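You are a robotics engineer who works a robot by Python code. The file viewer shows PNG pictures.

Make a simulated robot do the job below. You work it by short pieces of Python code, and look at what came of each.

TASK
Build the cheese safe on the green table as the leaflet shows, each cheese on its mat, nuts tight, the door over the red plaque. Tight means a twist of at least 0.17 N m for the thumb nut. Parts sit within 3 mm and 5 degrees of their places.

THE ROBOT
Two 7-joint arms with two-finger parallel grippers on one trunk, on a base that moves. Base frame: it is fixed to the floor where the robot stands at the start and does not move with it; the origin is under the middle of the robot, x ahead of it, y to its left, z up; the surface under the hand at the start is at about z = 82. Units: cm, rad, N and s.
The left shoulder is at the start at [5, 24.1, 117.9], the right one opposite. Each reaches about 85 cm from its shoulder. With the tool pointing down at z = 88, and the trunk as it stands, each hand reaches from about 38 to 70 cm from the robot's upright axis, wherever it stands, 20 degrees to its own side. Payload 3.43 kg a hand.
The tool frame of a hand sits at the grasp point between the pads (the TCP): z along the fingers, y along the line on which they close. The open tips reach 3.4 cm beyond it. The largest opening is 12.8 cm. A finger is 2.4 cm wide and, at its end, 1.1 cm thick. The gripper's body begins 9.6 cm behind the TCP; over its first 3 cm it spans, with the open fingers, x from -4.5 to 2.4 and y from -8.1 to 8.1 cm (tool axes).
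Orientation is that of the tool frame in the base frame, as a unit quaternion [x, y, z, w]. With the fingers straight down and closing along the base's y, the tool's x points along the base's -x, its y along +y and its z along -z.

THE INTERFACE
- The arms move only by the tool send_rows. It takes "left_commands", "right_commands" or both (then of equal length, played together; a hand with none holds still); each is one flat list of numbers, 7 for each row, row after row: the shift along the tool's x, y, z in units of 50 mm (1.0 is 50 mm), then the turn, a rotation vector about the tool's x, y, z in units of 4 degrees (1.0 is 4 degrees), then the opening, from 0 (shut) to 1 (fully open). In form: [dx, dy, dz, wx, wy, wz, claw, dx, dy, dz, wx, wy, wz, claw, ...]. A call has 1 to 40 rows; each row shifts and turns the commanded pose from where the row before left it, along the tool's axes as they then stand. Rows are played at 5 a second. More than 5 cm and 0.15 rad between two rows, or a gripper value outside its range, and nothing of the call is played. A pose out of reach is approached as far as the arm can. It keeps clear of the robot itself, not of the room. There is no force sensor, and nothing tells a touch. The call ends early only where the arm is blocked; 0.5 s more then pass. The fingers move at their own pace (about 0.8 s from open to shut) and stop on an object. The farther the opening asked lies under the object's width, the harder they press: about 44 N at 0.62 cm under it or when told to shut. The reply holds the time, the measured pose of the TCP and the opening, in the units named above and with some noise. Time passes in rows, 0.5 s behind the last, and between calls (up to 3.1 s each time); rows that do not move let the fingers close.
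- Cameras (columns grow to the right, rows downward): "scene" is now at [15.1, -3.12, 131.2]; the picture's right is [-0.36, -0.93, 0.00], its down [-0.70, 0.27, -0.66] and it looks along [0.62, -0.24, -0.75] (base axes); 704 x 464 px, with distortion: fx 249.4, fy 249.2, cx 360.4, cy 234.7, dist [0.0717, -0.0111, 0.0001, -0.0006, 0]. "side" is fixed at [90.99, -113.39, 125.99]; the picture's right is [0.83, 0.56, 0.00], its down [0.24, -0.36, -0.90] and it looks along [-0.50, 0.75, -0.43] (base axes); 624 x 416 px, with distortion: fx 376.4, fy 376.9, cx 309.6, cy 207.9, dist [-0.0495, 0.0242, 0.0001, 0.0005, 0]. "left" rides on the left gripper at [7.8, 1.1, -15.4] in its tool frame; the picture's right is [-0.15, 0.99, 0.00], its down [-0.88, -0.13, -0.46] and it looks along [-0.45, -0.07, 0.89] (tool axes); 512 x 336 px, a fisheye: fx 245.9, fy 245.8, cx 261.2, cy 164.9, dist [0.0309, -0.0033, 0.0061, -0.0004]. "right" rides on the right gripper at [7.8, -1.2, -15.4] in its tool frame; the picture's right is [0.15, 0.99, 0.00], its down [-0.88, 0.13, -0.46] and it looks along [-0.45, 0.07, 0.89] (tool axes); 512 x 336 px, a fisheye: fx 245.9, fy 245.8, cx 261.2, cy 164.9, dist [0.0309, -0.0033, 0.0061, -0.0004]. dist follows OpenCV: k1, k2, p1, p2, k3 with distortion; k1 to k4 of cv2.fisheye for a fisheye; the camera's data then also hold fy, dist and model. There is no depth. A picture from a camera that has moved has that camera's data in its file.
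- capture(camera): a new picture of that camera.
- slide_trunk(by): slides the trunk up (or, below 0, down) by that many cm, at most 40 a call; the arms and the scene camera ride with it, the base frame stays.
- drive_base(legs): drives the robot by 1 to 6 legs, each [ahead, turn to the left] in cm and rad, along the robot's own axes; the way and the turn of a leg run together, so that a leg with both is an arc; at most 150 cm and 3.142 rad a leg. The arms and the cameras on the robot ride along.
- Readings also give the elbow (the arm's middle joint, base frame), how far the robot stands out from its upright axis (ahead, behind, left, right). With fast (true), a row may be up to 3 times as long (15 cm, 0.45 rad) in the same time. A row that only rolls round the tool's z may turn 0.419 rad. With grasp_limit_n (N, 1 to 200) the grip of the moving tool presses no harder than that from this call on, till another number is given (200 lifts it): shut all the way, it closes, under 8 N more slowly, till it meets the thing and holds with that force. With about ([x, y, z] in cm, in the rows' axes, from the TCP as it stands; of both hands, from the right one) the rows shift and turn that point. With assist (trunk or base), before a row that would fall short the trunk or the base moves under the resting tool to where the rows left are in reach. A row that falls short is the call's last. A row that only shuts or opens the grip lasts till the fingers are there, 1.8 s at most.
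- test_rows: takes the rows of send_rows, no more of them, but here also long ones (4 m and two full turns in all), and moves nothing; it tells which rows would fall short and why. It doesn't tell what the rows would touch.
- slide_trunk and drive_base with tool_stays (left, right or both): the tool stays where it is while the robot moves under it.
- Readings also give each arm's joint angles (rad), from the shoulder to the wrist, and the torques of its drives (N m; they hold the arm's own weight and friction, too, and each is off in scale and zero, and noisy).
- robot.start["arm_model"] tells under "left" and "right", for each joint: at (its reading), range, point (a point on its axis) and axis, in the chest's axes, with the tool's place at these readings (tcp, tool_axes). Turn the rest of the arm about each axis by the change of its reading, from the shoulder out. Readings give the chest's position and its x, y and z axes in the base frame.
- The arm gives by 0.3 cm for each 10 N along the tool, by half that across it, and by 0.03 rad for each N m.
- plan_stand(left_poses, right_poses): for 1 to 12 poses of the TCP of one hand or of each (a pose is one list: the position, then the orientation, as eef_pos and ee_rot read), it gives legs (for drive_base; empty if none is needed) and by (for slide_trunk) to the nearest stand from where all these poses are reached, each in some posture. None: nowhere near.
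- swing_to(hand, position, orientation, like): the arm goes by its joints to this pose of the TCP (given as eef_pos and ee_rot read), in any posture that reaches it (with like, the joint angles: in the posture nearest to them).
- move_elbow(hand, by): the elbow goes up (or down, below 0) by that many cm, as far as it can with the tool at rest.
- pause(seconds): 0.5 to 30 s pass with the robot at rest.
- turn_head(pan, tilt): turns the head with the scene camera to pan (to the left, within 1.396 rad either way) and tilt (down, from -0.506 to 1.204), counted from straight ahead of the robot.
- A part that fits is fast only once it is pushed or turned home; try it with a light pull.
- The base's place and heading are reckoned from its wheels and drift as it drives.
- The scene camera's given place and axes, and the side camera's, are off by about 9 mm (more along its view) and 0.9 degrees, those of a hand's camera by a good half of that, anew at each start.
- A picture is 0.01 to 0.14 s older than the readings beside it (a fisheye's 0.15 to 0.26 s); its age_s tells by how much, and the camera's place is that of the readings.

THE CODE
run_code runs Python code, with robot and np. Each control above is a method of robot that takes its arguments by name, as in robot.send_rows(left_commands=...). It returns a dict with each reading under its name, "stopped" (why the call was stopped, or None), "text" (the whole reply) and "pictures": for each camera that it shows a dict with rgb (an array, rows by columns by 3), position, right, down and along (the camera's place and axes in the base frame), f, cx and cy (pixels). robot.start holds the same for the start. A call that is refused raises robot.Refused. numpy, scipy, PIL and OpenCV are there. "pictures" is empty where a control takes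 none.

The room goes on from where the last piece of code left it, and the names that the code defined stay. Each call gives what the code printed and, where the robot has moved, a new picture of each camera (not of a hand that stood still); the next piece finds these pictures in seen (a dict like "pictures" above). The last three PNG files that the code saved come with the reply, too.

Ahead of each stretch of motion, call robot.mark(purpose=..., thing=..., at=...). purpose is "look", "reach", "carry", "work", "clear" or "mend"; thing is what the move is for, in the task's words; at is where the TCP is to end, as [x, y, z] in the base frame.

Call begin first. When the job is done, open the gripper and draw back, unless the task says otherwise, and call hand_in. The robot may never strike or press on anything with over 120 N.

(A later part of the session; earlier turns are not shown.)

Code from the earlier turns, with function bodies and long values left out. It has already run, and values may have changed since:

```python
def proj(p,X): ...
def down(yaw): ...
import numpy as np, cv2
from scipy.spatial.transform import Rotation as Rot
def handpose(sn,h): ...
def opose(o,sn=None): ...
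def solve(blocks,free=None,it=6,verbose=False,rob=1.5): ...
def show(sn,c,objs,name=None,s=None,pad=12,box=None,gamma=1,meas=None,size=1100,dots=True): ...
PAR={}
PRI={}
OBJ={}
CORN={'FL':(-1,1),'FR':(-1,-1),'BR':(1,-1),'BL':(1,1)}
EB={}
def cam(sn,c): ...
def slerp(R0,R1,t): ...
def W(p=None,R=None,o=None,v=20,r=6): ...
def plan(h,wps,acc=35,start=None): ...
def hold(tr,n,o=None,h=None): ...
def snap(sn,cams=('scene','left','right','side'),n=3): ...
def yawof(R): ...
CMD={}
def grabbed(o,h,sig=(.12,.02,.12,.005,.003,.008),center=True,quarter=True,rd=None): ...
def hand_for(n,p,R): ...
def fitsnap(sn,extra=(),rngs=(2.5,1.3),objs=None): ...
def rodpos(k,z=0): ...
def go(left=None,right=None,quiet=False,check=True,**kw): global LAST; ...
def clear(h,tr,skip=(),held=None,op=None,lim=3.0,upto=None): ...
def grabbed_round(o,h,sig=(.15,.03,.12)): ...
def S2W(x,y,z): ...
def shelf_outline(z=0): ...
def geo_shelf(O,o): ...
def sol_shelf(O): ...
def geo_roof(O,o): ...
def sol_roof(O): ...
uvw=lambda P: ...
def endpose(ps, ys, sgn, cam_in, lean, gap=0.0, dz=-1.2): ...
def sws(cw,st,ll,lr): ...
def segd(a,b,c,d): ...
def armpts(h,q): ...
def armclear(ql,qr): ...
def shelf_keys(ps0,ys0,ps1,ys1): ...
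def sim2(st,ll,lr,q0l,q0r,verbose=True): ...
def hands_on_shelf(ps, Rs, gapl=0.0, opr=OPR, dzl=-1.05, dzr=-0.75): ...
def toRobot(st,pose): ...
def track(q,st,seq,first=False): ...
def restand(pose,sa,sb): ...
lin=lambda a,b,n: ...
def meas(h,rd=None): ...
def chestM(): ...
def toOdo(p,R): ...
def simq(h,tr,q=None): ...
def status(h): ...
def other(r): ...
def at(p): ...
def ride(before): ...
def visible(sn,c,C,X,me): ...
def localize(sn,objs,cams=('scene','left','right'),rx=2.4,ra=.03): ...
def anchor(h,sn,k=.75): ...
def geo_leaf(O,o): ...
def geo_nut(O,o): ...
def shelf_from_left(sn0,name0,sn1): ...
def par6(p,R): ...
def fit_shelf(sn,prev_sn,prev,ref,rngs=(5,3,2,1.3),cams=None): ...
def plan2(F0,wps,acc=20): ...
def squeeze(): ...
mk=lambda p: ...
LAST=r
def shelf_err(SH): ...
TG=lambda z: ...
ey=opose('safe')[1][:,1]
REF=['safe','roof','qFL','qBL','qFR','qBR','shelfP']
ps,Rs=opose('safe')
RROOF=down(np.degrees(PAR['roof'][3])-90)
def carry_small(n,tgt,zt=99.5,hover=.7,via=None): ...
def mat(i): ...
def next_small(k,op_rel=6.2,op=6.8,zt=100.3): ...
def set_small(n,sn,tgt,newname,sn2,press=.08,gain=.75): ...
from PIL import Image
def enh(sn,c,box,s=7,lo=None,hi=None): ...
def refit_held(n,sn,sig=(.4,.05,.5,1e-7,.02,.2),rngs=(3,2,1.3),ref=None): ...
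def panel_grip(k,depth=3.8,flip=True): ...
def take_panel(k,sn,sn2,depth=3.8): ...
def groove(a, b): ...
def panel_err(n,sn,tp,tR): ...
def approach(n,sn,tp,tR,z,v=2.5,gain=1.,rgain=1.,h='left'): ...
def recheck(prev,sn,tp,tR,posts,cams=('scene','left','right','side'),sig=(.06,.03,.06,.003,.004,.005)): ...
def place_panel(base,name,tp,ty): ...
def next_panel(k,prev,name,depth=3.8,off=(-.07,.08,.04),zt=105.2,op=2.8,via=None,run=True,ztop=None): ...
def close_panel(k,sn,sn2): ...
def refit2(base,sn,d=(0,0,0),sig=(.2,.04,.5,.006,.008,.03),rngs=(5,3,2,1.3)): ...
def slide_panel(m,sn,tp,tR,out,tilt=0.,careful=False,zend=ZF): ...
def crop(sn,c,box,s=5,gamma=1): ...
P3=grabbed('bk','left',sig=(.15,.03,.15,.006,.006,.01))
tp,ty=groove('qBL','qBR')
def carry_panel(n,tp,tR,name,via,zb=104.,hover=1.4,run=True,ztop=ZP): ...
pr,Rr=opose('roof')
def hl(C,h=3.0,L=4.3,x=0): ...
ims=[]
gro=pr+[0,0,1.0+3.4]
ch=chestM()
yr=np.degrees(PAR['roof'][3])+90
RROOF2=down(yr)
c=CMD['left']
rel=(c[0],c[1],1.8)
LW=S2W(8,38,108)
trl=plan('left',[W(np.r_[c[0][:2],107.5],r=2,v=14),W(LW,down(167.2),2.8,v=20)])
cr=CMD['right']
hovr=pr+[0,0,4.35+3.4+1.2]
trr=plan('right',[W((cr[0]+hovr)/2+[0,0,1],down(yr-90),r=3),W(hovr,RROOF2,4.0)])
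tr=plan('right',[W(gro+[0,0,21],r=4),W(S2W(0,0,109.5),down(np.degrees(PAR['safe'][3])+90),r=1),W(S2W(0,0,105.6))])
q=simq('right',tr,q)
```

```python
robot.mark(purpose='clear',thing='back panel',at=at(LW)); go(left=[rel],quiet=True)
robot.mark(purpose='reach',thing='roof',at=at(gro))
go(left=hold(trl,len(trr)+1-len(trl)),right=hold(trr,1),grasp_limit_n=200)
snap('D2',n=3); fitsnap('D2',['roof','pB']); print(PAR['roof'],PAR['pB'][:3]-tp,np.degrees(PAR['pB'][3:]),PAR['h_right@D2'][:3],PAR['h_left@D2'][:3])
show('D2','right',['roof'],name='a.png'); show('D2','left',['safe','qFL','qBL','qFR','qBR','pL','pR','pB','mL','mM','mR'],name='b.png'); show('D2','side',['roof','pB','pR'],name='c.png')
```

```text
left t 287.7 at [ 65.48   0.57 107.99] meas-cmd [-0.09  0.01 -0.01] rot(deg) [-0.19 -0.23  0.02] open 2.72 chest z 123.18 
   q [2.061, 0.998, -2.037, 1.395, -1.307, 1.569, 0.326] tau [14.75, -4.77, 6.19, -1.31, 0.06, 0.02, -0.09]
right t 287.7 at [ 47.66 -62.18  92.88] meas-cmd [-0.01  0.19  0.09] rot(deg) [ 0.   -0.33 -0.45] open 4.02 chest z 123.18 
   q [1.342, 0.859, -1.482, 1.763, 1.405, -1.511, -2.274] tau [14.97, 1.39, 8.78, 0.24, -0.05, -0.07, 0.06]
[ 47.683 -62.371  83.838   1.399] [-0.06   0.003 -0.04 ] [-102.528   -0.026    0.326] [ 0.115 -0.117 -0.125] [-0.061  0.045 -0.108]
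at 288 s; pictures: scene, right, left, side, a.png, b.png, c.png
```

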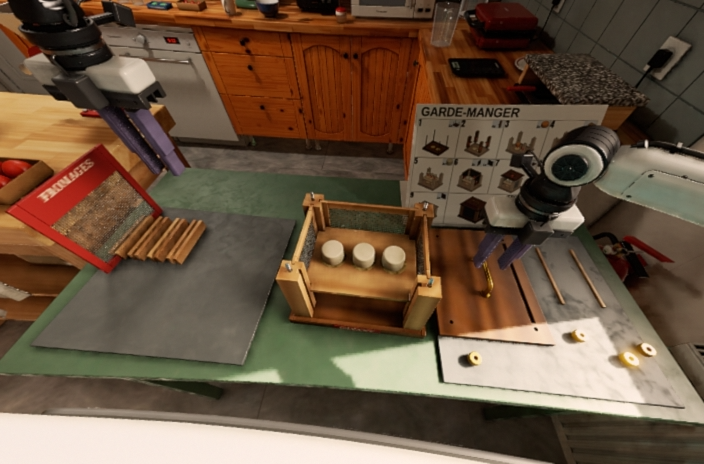

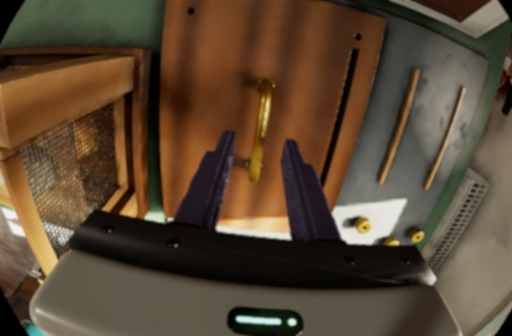

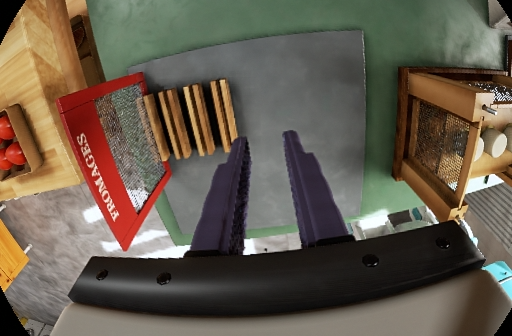

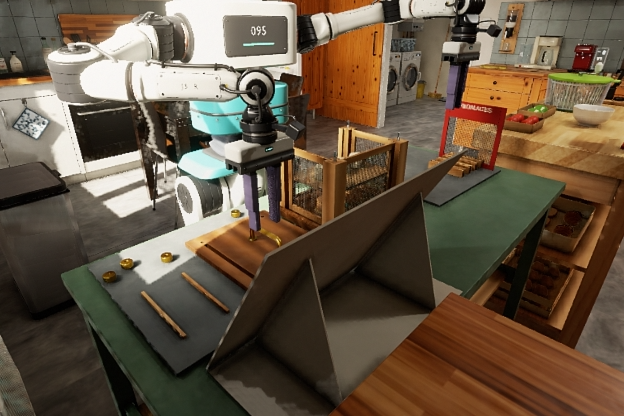

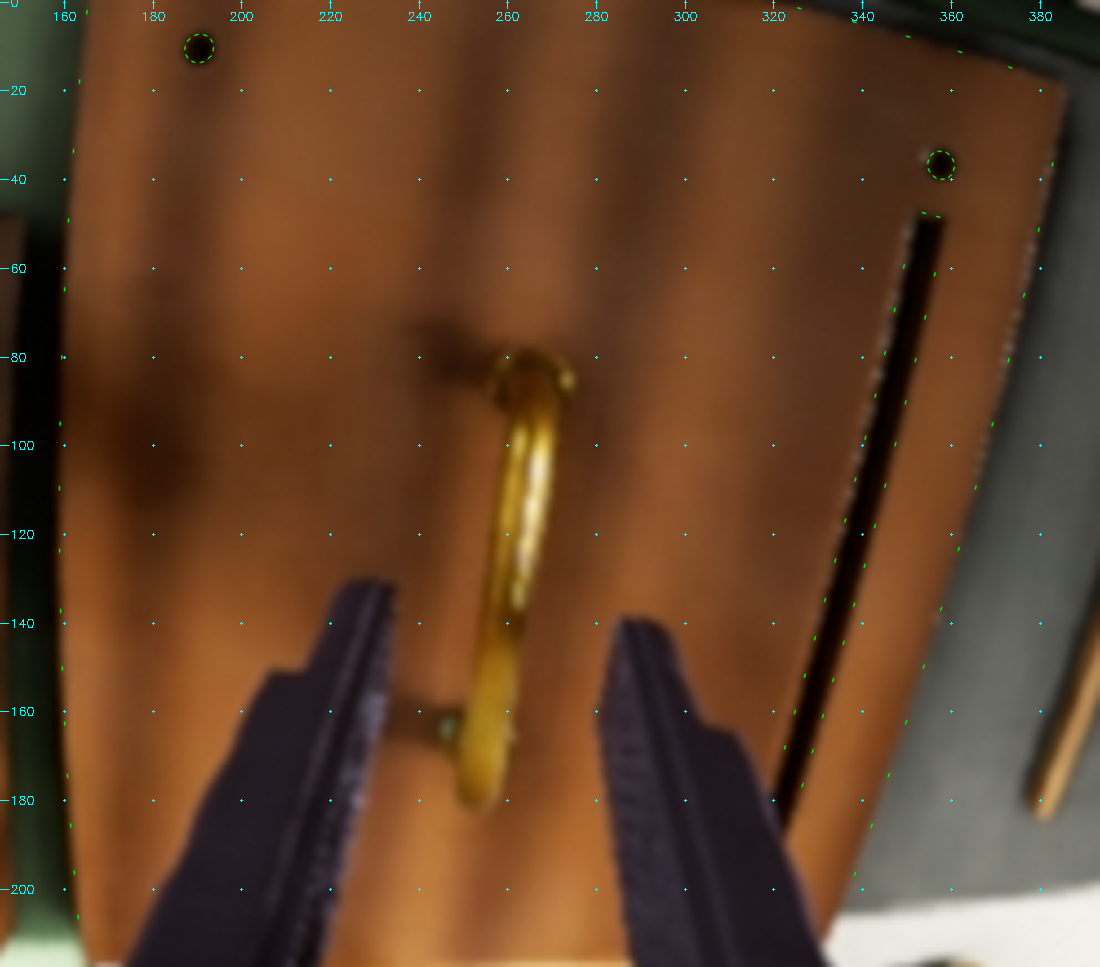

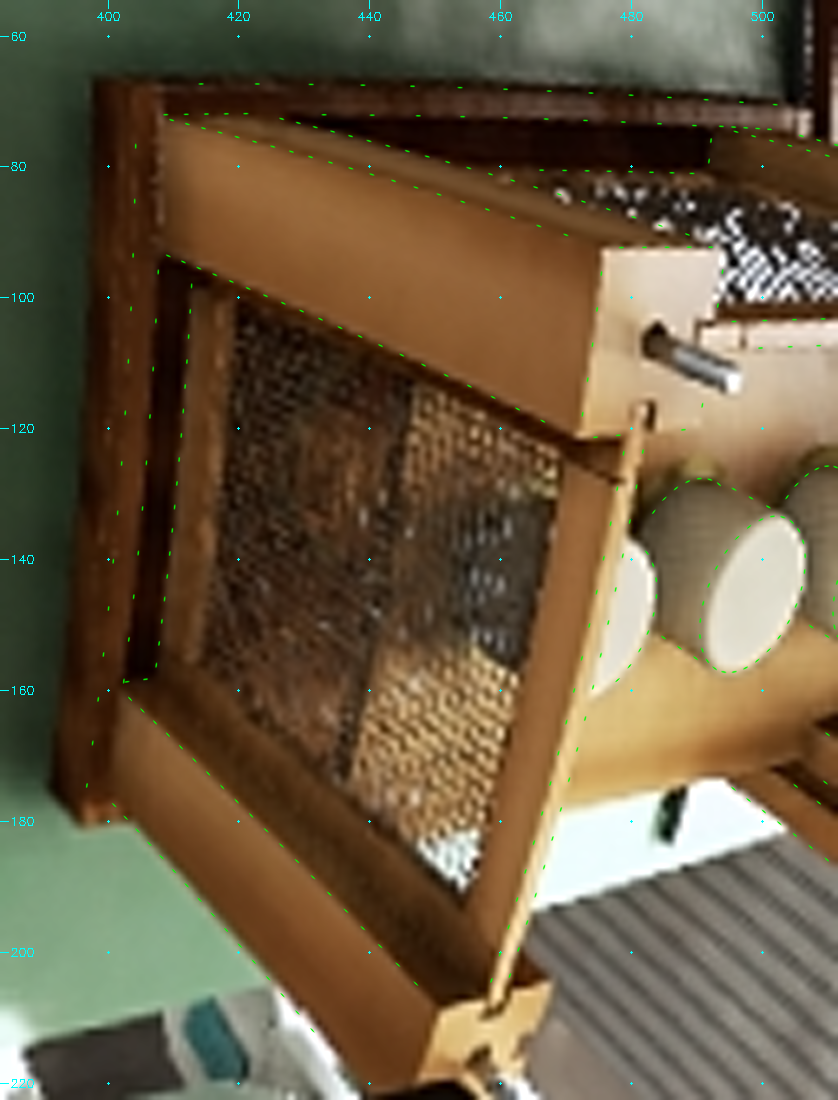

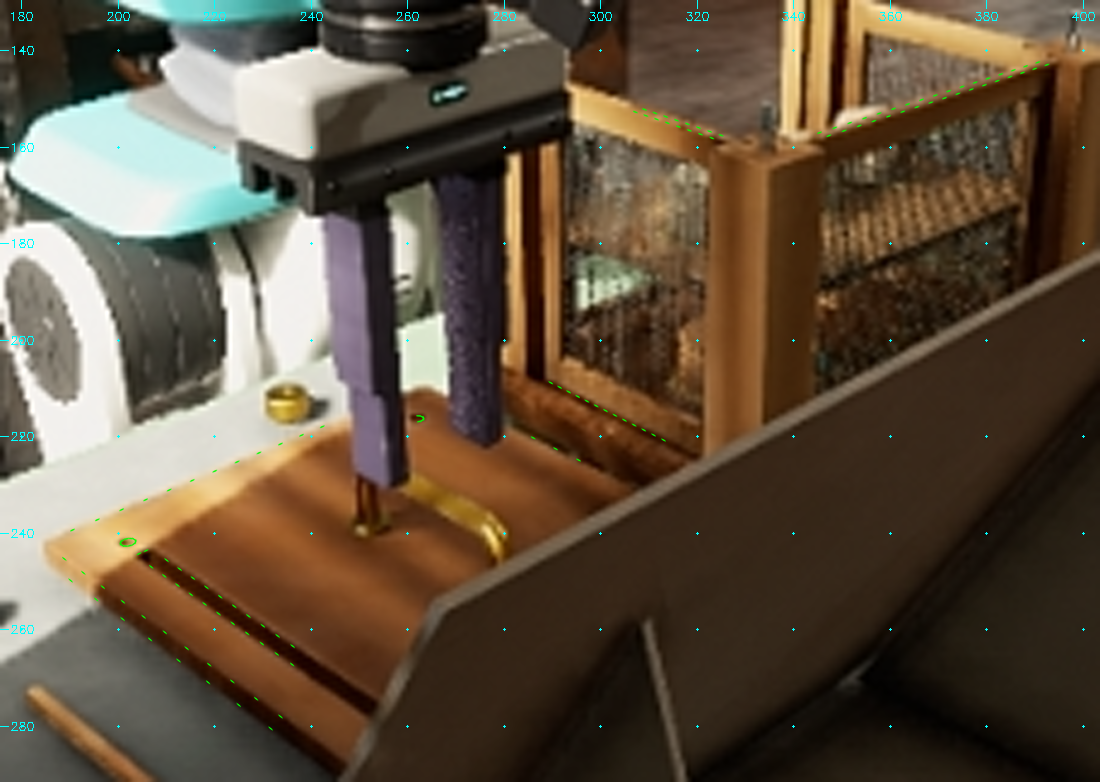

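```python
pr,Rr=opose('roof'); gro=pr+[0,0,.6+3.4]; hp,hR=handpose('D2','right'); c=CMD['right']; off=hp-c[0]; dR=slerp(np.eye(3),down(np.degrees(PAR['roof'][3])+90)@hR.T,.8); print(off)
go(right=hold(hold(plan('right',[W(gro-off*.8,dR@c[1],v=8)]),1),3,o=0))
RF=grabbed('roof','right',sig=(.15,.15,.15,.01,.01,.01),center=False); snap('D3',n=3); fitsnap('D3',[RF]); print(RF,PAR[RF][:3],np.degrees(PAR[RF][3:]),PAR['h_right@D3'][:3])
REF=[o for o in REF if o!='roof']
show('D3','right',[RF],name='a.png',size=900)
# rod tips
for k,(sx,sy) in CORN.items(): print(k,rodpos(k,102.1))
print(PAR['dsafe'])
```

```text
[ 0.094  0.08  -0.051]
right t 290.2 at [ 47.56 -62.22  87.85] meas-cmd [-0.05  0.22 -0.02] rot(deg) [ 0.01 -0.07 -0.36] open 0.95 chest z 123.15 
   q [1.276, 0.836, -1.543, 1.709, 1.349, -1.412, -2.295] tau [14.86, 0.91, 8.73, 0.87, 0.23, 0.61, 0.01]
in hand before squeeze [-0.165  0.13  -4.016] -89.94030555854373 [0.001 0.004]
roofh [-0.083  0.055 -3.935] [-90.082   0.054   0.245] [ 0.014 -0.069 -0.06 ]
FL [ 43.846 -21.904 185.711]
FR [ 38.897 -44.032 185.711]
BR [ 55.086 -47.653 185.711]
BL [ 60.035 -25.525 185.711]
[11.029 14.013  0.823  0.772 -1.6    8.294 11.337 18.48   0.304  4.506  3.412]
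at 290 s; pictures: scene, right, side, a.png
```

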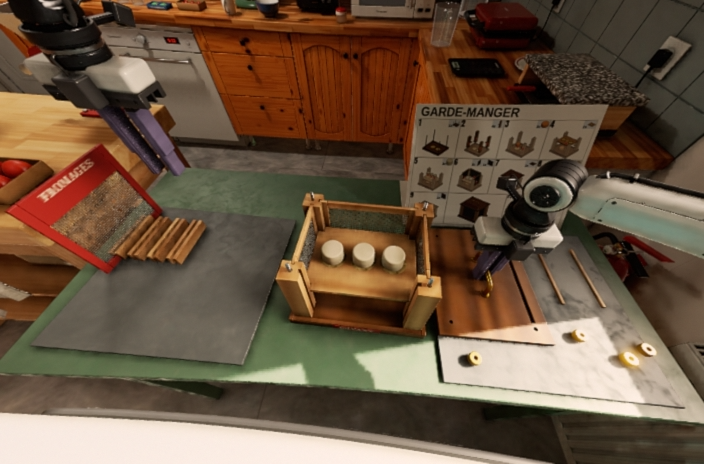

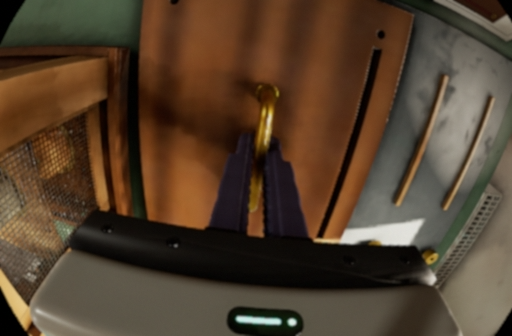

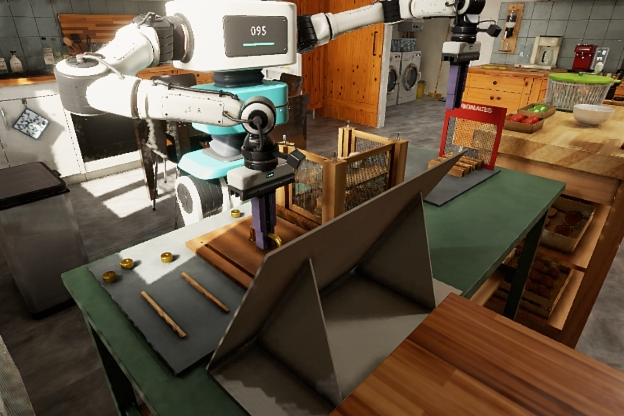

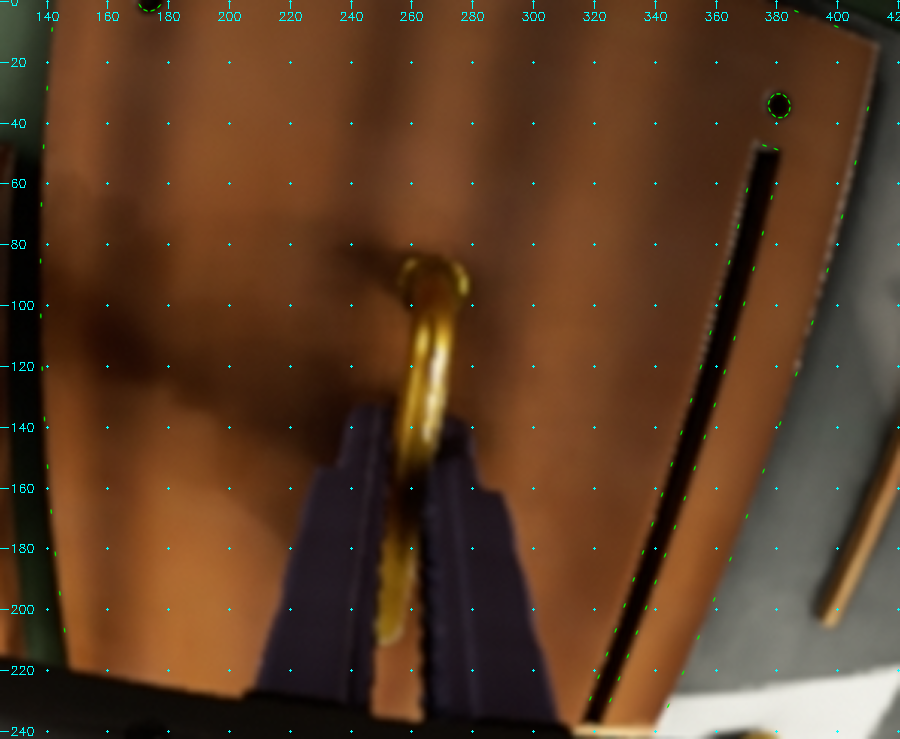

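```python
PAR['droof'][2]=1.15; PRI['droof'][0][2]=1.15; PRI['droof'][1][2]=.1
tpR=S2W(.01,-.015,101.35); tRR=Rs.copy()
hp,hR=hand_for(RF,np.r_[tpR[:2],104.4],tRR); c=CMD['right']; zt=hp[2]+1.0
tr=plan('right',[W(c[0]+[0,0,2]-ey*.0,r=.2,v=4),W(np.r_[(c[0]-ey*1.0)[:2],zt+.5],r=2.5,v=13),W(np.r_[hp[:2],zt],hR,r=.8,v=14),W(hp,v=4)],acc=20); simq('right',tr); res=clear('right',tr,held=RF,op=1.0)
print(np.array([np.r_[t[0],yawof(t[1])] for t in tr]).round(1)[::2]); 
assert all(v[0]>.9 for v in res.values())
robot.mark(purpose='carry',thing='roof',at=at(hp-[0,0,3.05])); go(right=hold(tr,2))
def roof_err(n,sn):
    p,R=opose(n,sn); e=Rs.T@(p-tpR); a=np.degrees(Rot.from_matrix(Rs.T@R).as_rotvec()); print('roof err',e[:2].round(3),'z',p[2].round(2),'rot',a.round(2))
    for k,(sx,sy) in CORN.items(): q=p+R@[sx*8.3,sy*11.3,-PAR['droof'][2]]; print('   ',k,(Rs.T@(q-tpR)-[sx*8.3,sy*11.3,0])[:2].round(3),q[2].round(2),end='')
    print()
snap('D4',n=3); m=refit2(RF,'D4',sig=(.3,.3,.3,.02,.03,.03)); roof_err(m,'D4')
show('D4','right',[m,'safe','qFR','qBR'],name='a.png'); show('D4','scene',[m,'safe','qFL','qFR'],name='b.png'); show('D4','side',[m,'qFR','qBR','qBL','rods'],name='c.png')
```

```text
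sim right rows 26 maxerr 0.00 margins [1.15 0.53 0.98 0.74 1.05 0.2  0.7 ] end [ 1.81  0.12 -1.58  1.51  1.81 -1.6  -0.18]
 clearances [(('held', 'rods'), (1.2, 25)), (('held', 'safe'), (2.1, 2)), (('held', 'leaf'), (2.2, 0)), (('held', 'n1'), (2.6, 1)), (('held', 'qBR'), (2.9, 0))]
[[ 47.6 -62.4  88.3 170.5]
 [ 47.6 -62.4  89.9 170.5]
 [ 47.6 -62.6  93.3 170.5]
 [ 47.5 -62.9  98.4 170.5]
 [ 47.5 -63.1 103.5 170.5]
 [ 47.4 -63.2 108.6 169.9]
 [ 47.7 -59.1 109.8 156.4]
 [ 48.  -54.6 109.7 142. ]
 [ 48.4 -50.2 109.6 127.7]
 [ 48.7 -45.8 109.5 113.3]
 [ 49.  -41.4 109.5  98.9]
 [ 49.4 -37.  109.4  84.9]
 [ 49.5 -34.8 108.7  77.5]]
right t 296.0 at [ 49.66 -34.74 108.49] meas-cmd [0.12 0.   0.15] rot(deg) [ 0.07 -0.19 -0.4 ] open 0.95 chest z 123.21 
   q [1.712, 0.12, -1.461, 1.51, 1.702, -1.698, -0.154] tau [19.04, 0.97, 11.31, -1.54, 0.01, 0.04, -0.04]
roofh_D4 [-0.117  0.034 -4.029] [-89.92    0.497   0.149] hand corr [ 0.064 -0.041  0.096]
roof err [ 0.245 -0.023] z 104.55 rot [ 0.22  0.25 -0.19]
    FL [0.279 0.009] 103.48    FR [0.202 0.009] 103.39    BR [ 0.202 -0.047] 103.32    BL [ 0.279 -0.047] 103.4
at 296 s; pictures: scene, right, side, a.png, b.png, c.png
```

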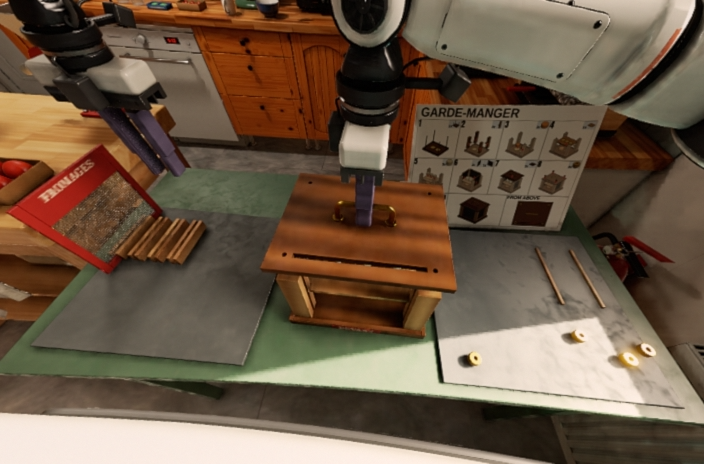

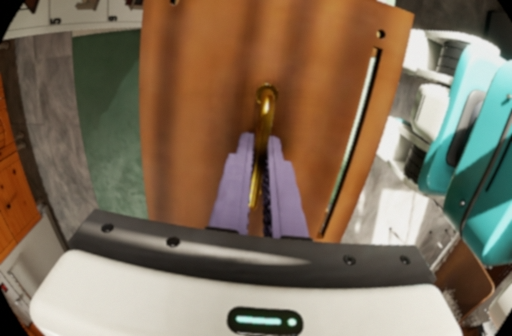

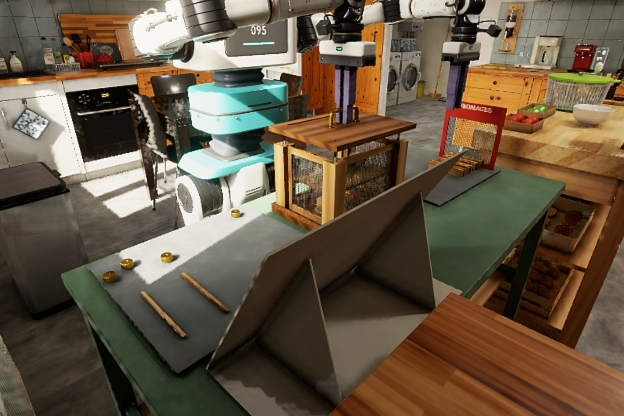

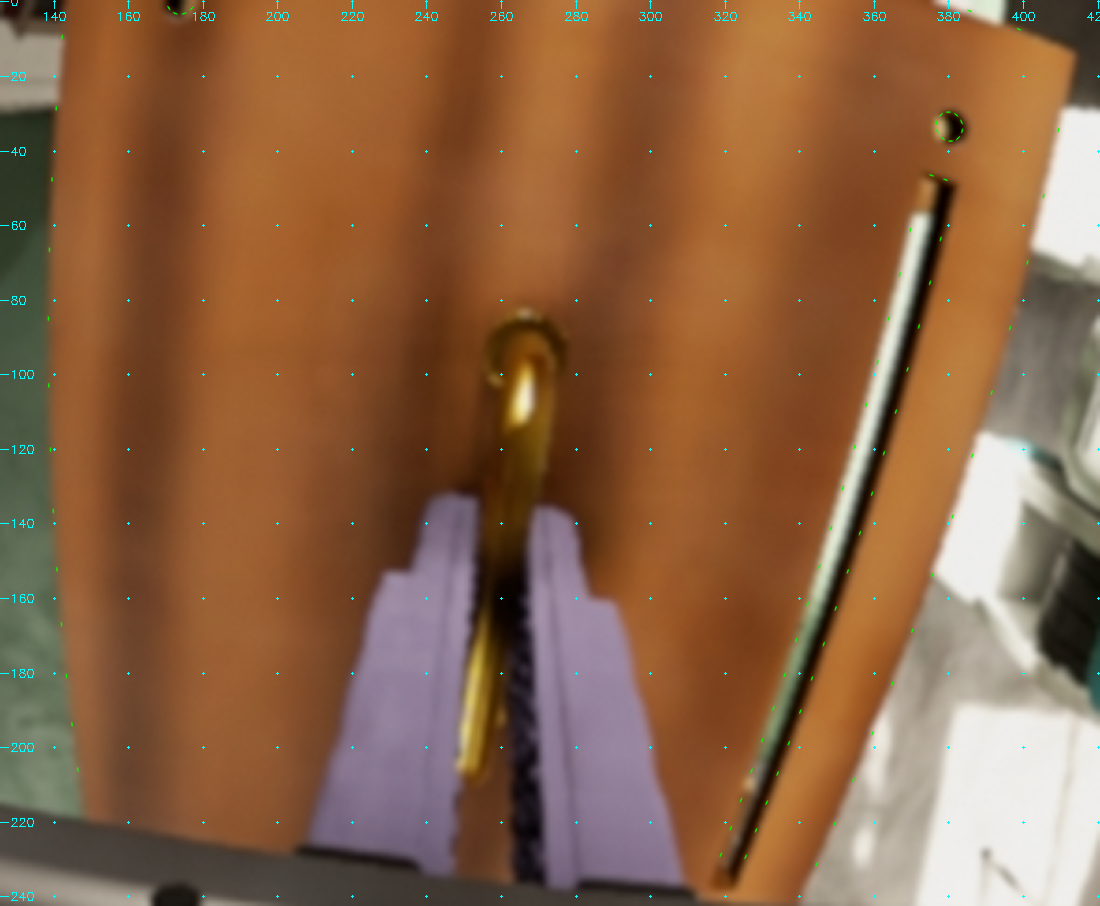

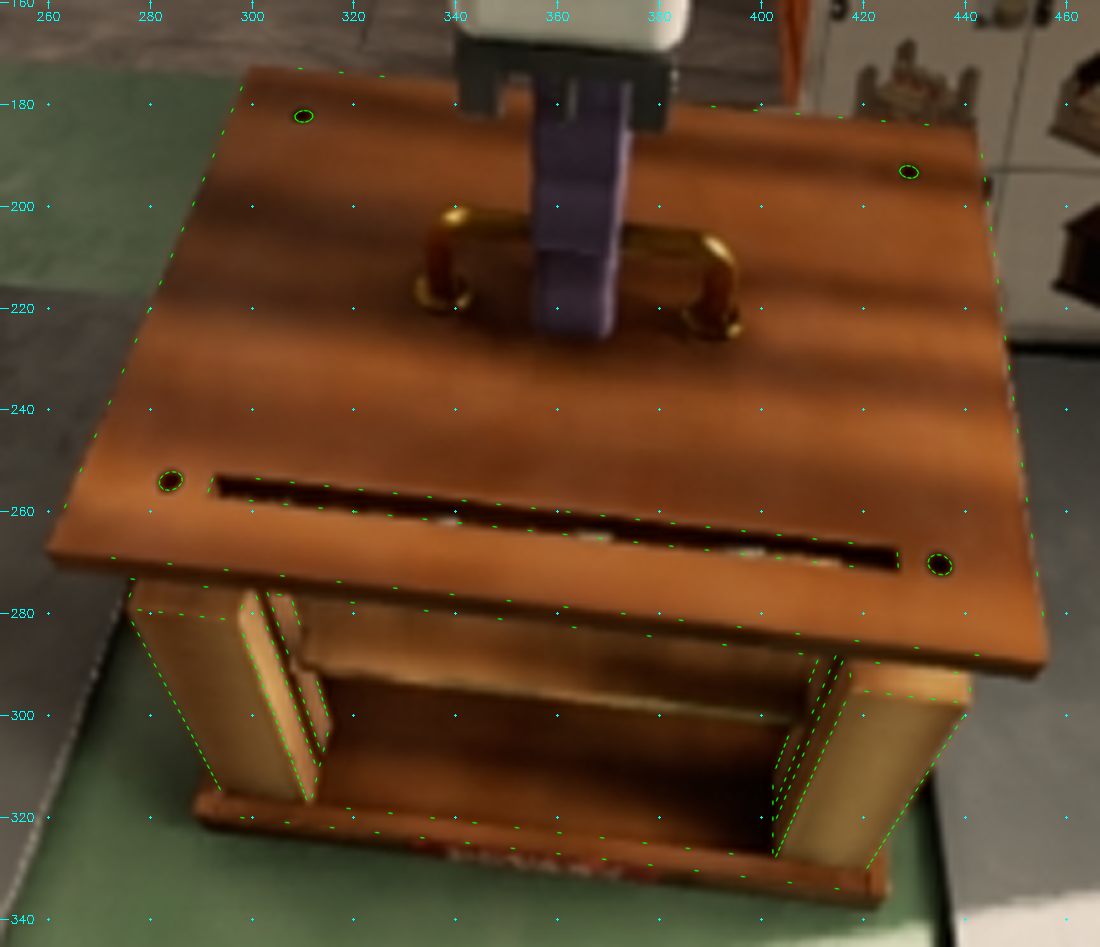

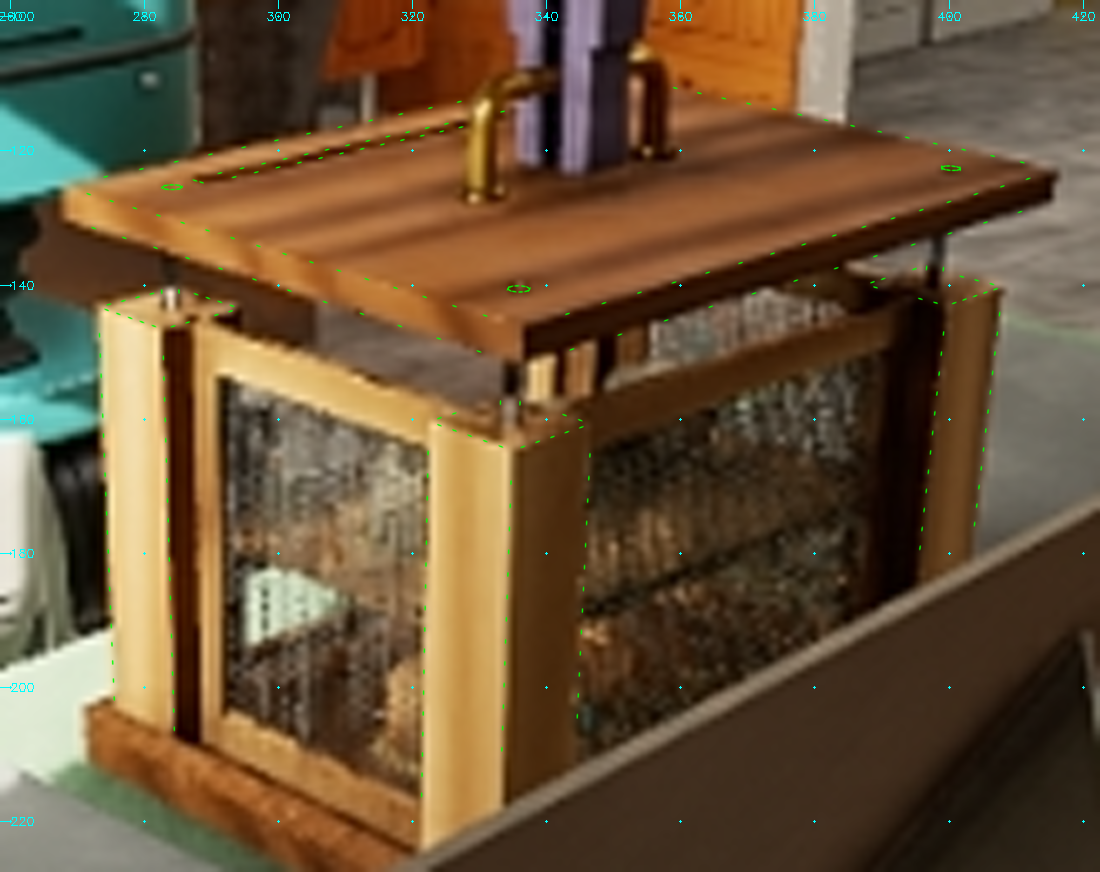

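```python
d0=PAR['droof'].copy(); print(PRI['droof'])
solve([b for b in EB.values() if b['sn']=='D4' or (b['o']=='roof' and b['sn'] in('D2','B7','t'))],free=lambda k:k.endswith('@D4') or k in(m,'droof'),it=5); print(PAR['droof'],PAR['droof']-d0); roof_err(m,'D4')
hp,hR=approach(m,'D4',tpR,tRR,102.1+.4+PAR['droof'][2],gain=.8,rgain=.9,h='right')
go(right=hold(plan('right',[W(hp,hR,v=2.5)],acc=10),2))
def recheck_roof(prev,sn,sig=(.1,.1,.15,.005,.01,.01)):
    PAR[RF][:]=PAR[prev]; snap(sn,n=4); m=refit_held(RF,sn,sig=sig,rngs=(2,1.3)); roof_err(m,sn); return m
m=recheck_roof(m,'D5')
show('D5','left',[m,'safe','qFL','qBL'],name='a.png'); show('D5','right',[m],name='b.png',box=(360,10,410,60),size=600); show('D5','side',[m,'qFR','qBR','qBL'],name='c.png',box=(260,100,425,180),size=1300)
```

```text
(array([11.03, 13.98,  1.15,  8.29, 11.33,  0.38, 10.2 ,  0.36,  3.85,  4.5 ,  0.5 ]), array([0.3, 0.3, 0.1, 0.2, 0.2, 0.1, 0.3, 0.1, 0. , 0. , 0. ]))
[11.011 14.016  1.137  8.305 11.308  0.318 10.11   0.394  3.85   4.5    0.5  ] [-0.018  0.003 -0.013  0.006  0.01  -0.005 -0.001  0.005  0.     0.     0.   ]
roof err [ 0.246 -0.024] z 104.54 rot [ 0.22  0.26 -0.2 ]
    FL [0.28  0.009] 103.49    FR [0.201 0.01 ] 103.4    BR [ 0.2   -0.048] 103.32    BL [ 0.28  -0.049] 103.41
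right t 297.3 at [ 49.35 -34.63 107.65] meas-cmd [0.02 0.03 0.22] rot(deg) [ 0.31 -0.39 -0.39] open 0.95 chest z 123.21 
   q [1.698, 0.127, -1.47, 1.538, 1.684, -1.681, -0.138] tau [18.91, 0.78, 11.22, -1.89, -0.05, -0.11, 0.0]
roofh_D5 [-0.115  0.037 -4.004] [-89.944   0.374   0.22 ] hand corr [ 0.043 -0.056  0.013]
roof err [-0.033  0.005] z 103.63 rot [ 0.21 -0.29 -0.05]
    FL [-0.016  0.017] 102.5    FR [-0.038  0.017] 102.41    BR [-0.038  0.001] 102.49    BL [-0.017  0.001] 102.58
at 297 s; pictures: scene, right, side, a.png, b.png, c.png
```

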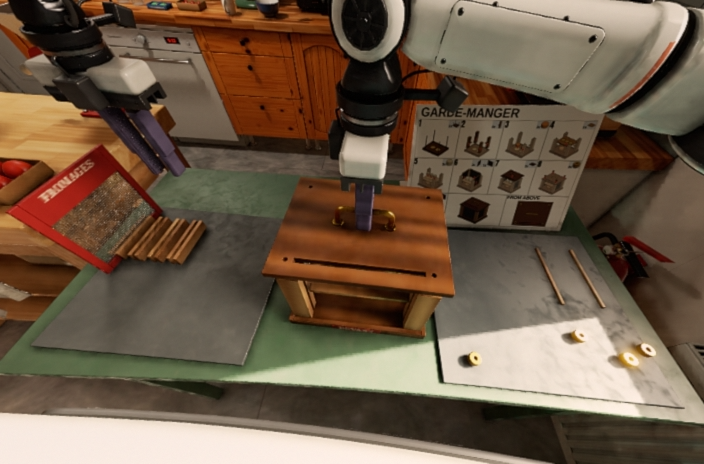

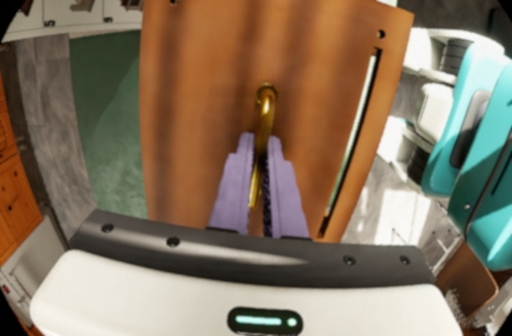

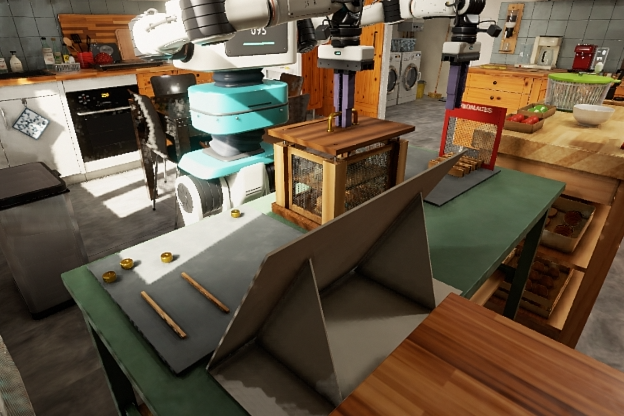

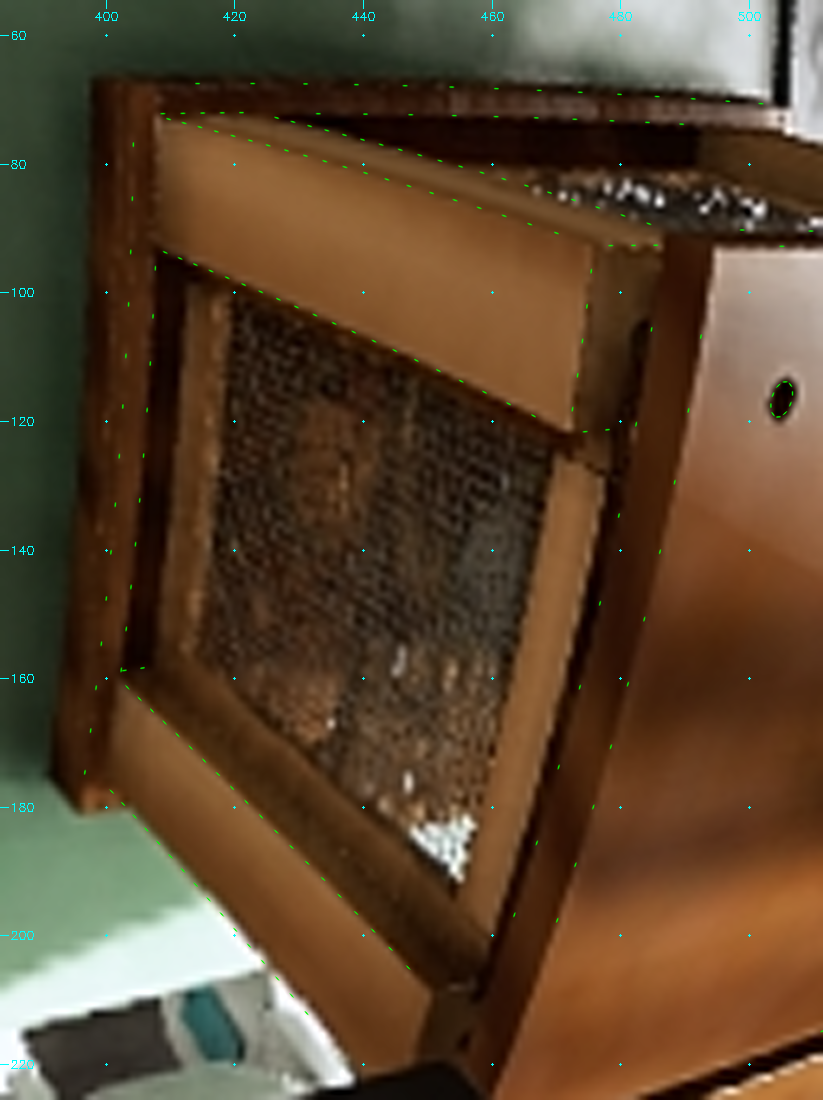

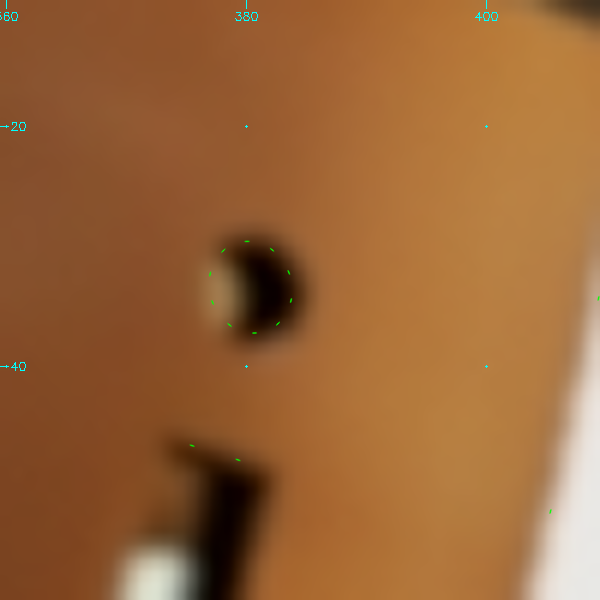

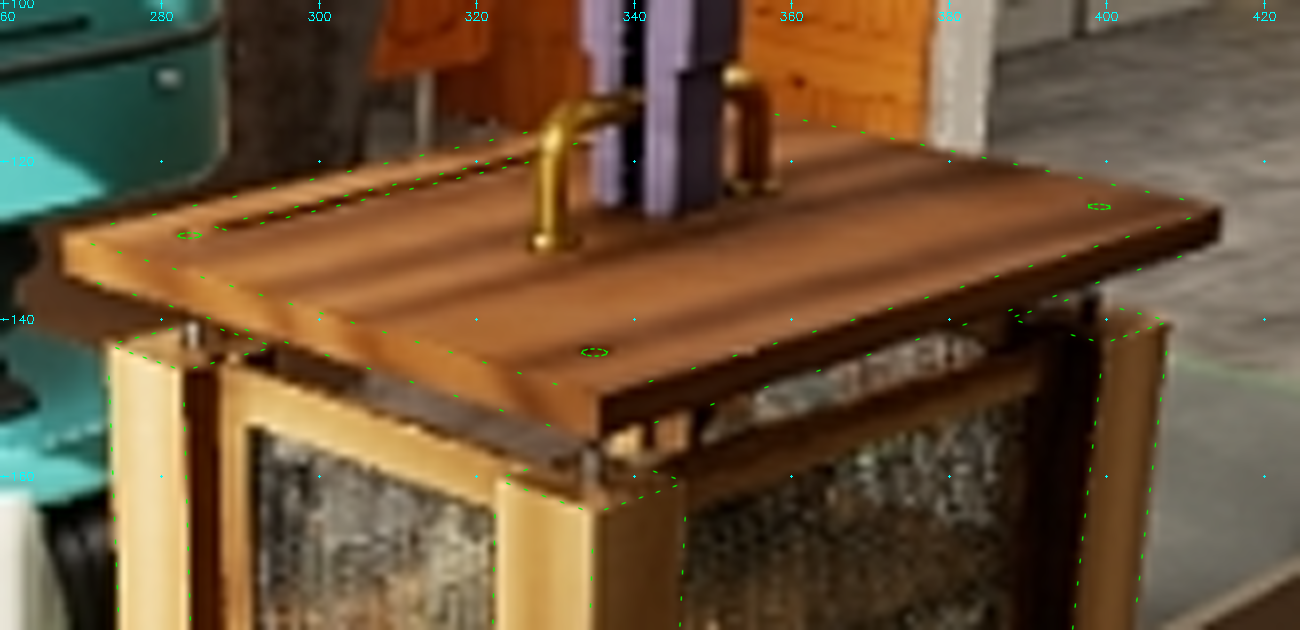

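```python
c=CMD['right']
go(right=hold(plan('right',[W(c[0]+Rs[:,0]*.015+[0,0,-.9],v=1.2)],acc=8),1))
m=recheck_roof(m,'D6',sig=(.1,.1,.3,.005,.03,.03))
show('D6','right',[m],name='b.png',box=(360,10,410,60),size=600); show('D6','side',[m,'qFR','qBR','qBL'],name='c.png',box=(260,100,425,180),size=1300)
```

```text
right t 298.8 at [ 49.5  -34.67 106.73] meas-cmd [ 0.14 -0.    0.2 ] rot(deg) [ 0.3  -0.41 -0.38] open 0.95 chest z 123.21 
   q [1.684, 0.129, -1.48, 1.543, 1.67, -1.669, -0.138] tau [18.71, 1.91, 11.06, -1.26, -0.05, 0.03, 0.01]
roofh_D6 [-0.114  0.051 -4.01 ] [-89.972   0.316   0.233] hand corr [-0.026 -0.04   0.029]
roof err [0.006 0.005] z 102.76 rot [ 0.21 -0.32 -0.09]
    FL [0.029 0.022] 101.62    FR [-0.004  0.022] 101.53    BR [-0.005 -0.003] 101.63    BL [ 0.029 -0.003] 101.71
at 299 s; pictures: scene, right, side, b.png, c.png
```

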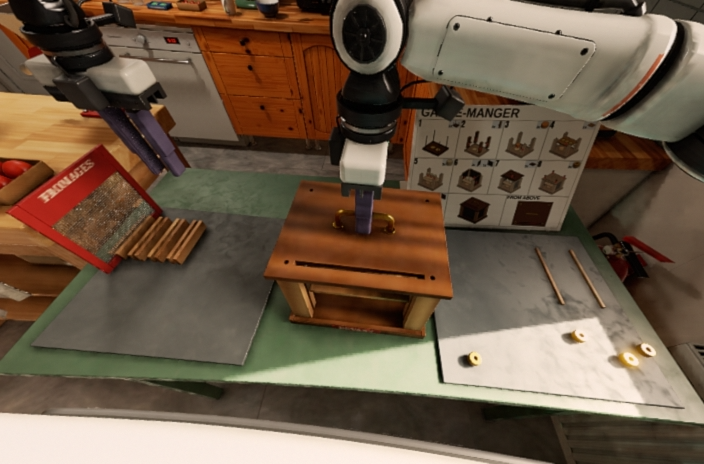

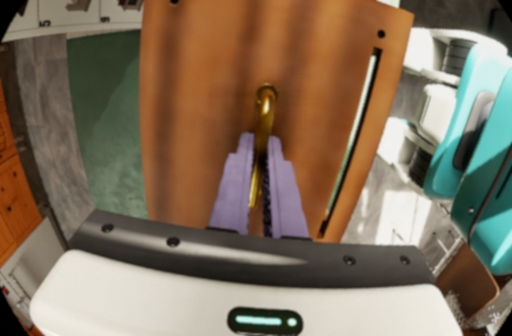

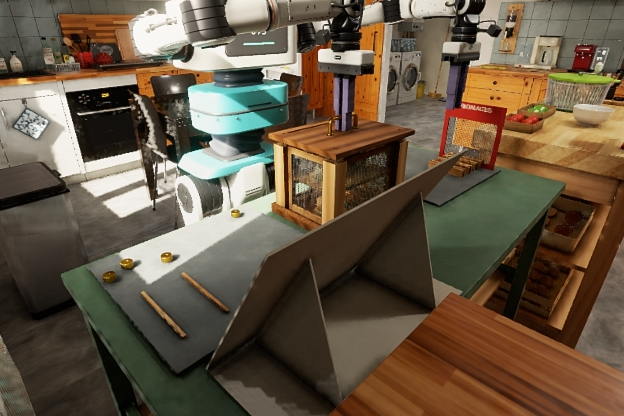

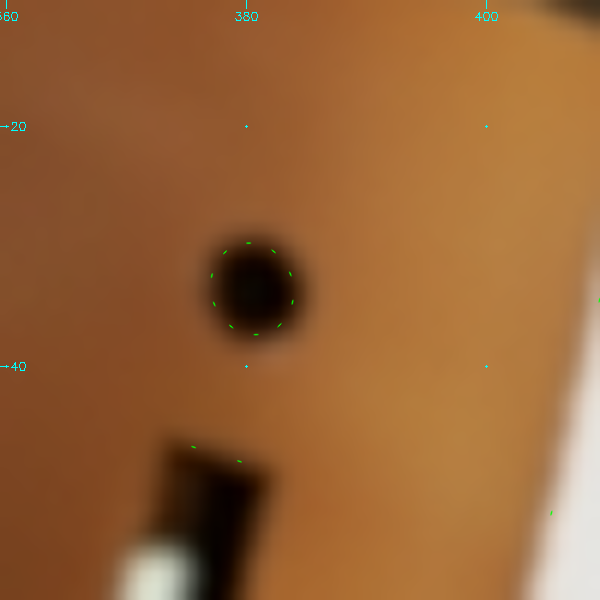

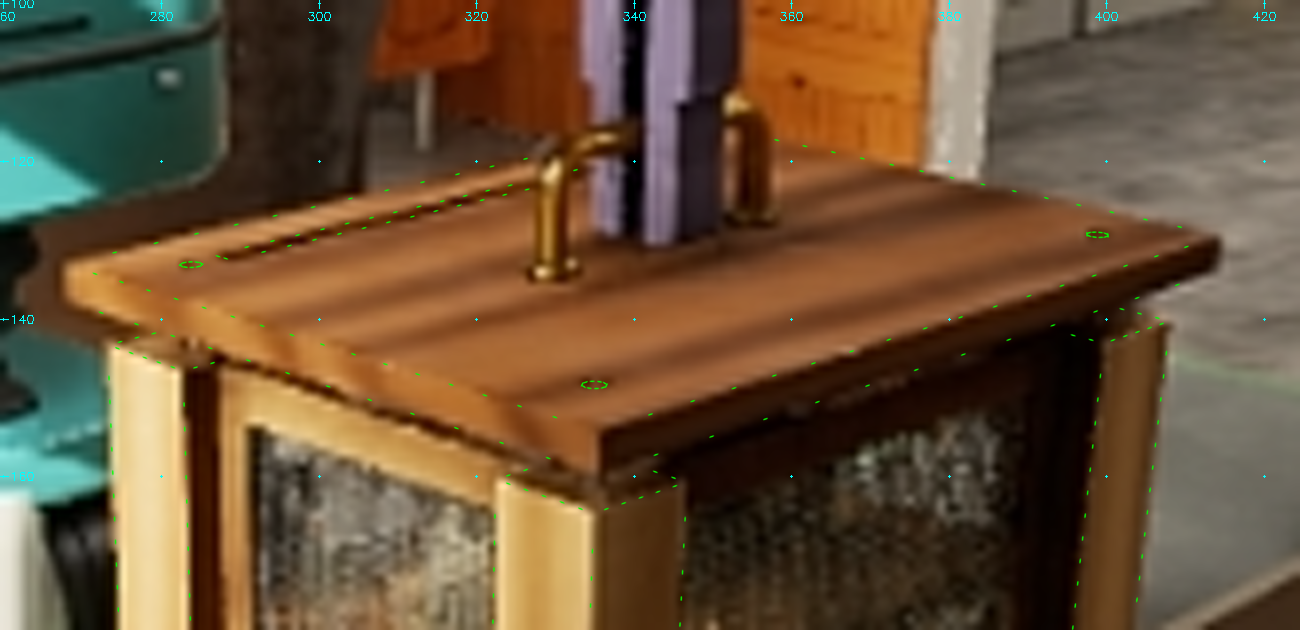

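```python
hp,hR=approach(m,'D6',tpR,tRR,101.29-.15,gain=.5,rgain=.7,h='right')
go(right=hold(plan('right',[W(hp,hR,v=2)],acc=8),1))
m=recheck_roof(m,'D7',sig=(.1,.1,.3,.005,.03,.03))
show('D7','scene',[m,'safe','qFL','qFR'],name='b.png'); show('D7','side',[m,'qFR','qBR','qBL'],name='c.png',box=(260,100,425,180),size=1300)
```

```text
right t 300.3 at [ 49.52 -34.72 105.29] meas-cmd [ 0.15 -0.05  0.38] rot(deg) [ 0.11 -0.52 -0.6 ] open 0.95 chest z 123.22 
   q [1.66, 0.126, -1.497, 1.543, 1.648, -1.655, -0.136] tau [16.75, 1.59, 8.8, -0.99, -0.08, 0.01, 0.04]
roofh_D7 [-0.065  0.07  -4.018] [-89.915   0.537   0.188] hand corr [-0.007  0.007  0.056]
roof err [0.005 0.032] z 101.32 rot [-0.1  -0.05 -0.12]
    FL [0.03  0.048] 100.16    FR [-0.018  0.048] 100.2    BR [-0.018  0.012] 100.21    BL [0.03  0.012] 100.17
at 300 s; pictures: scene, right, side, b.png, c.png
```

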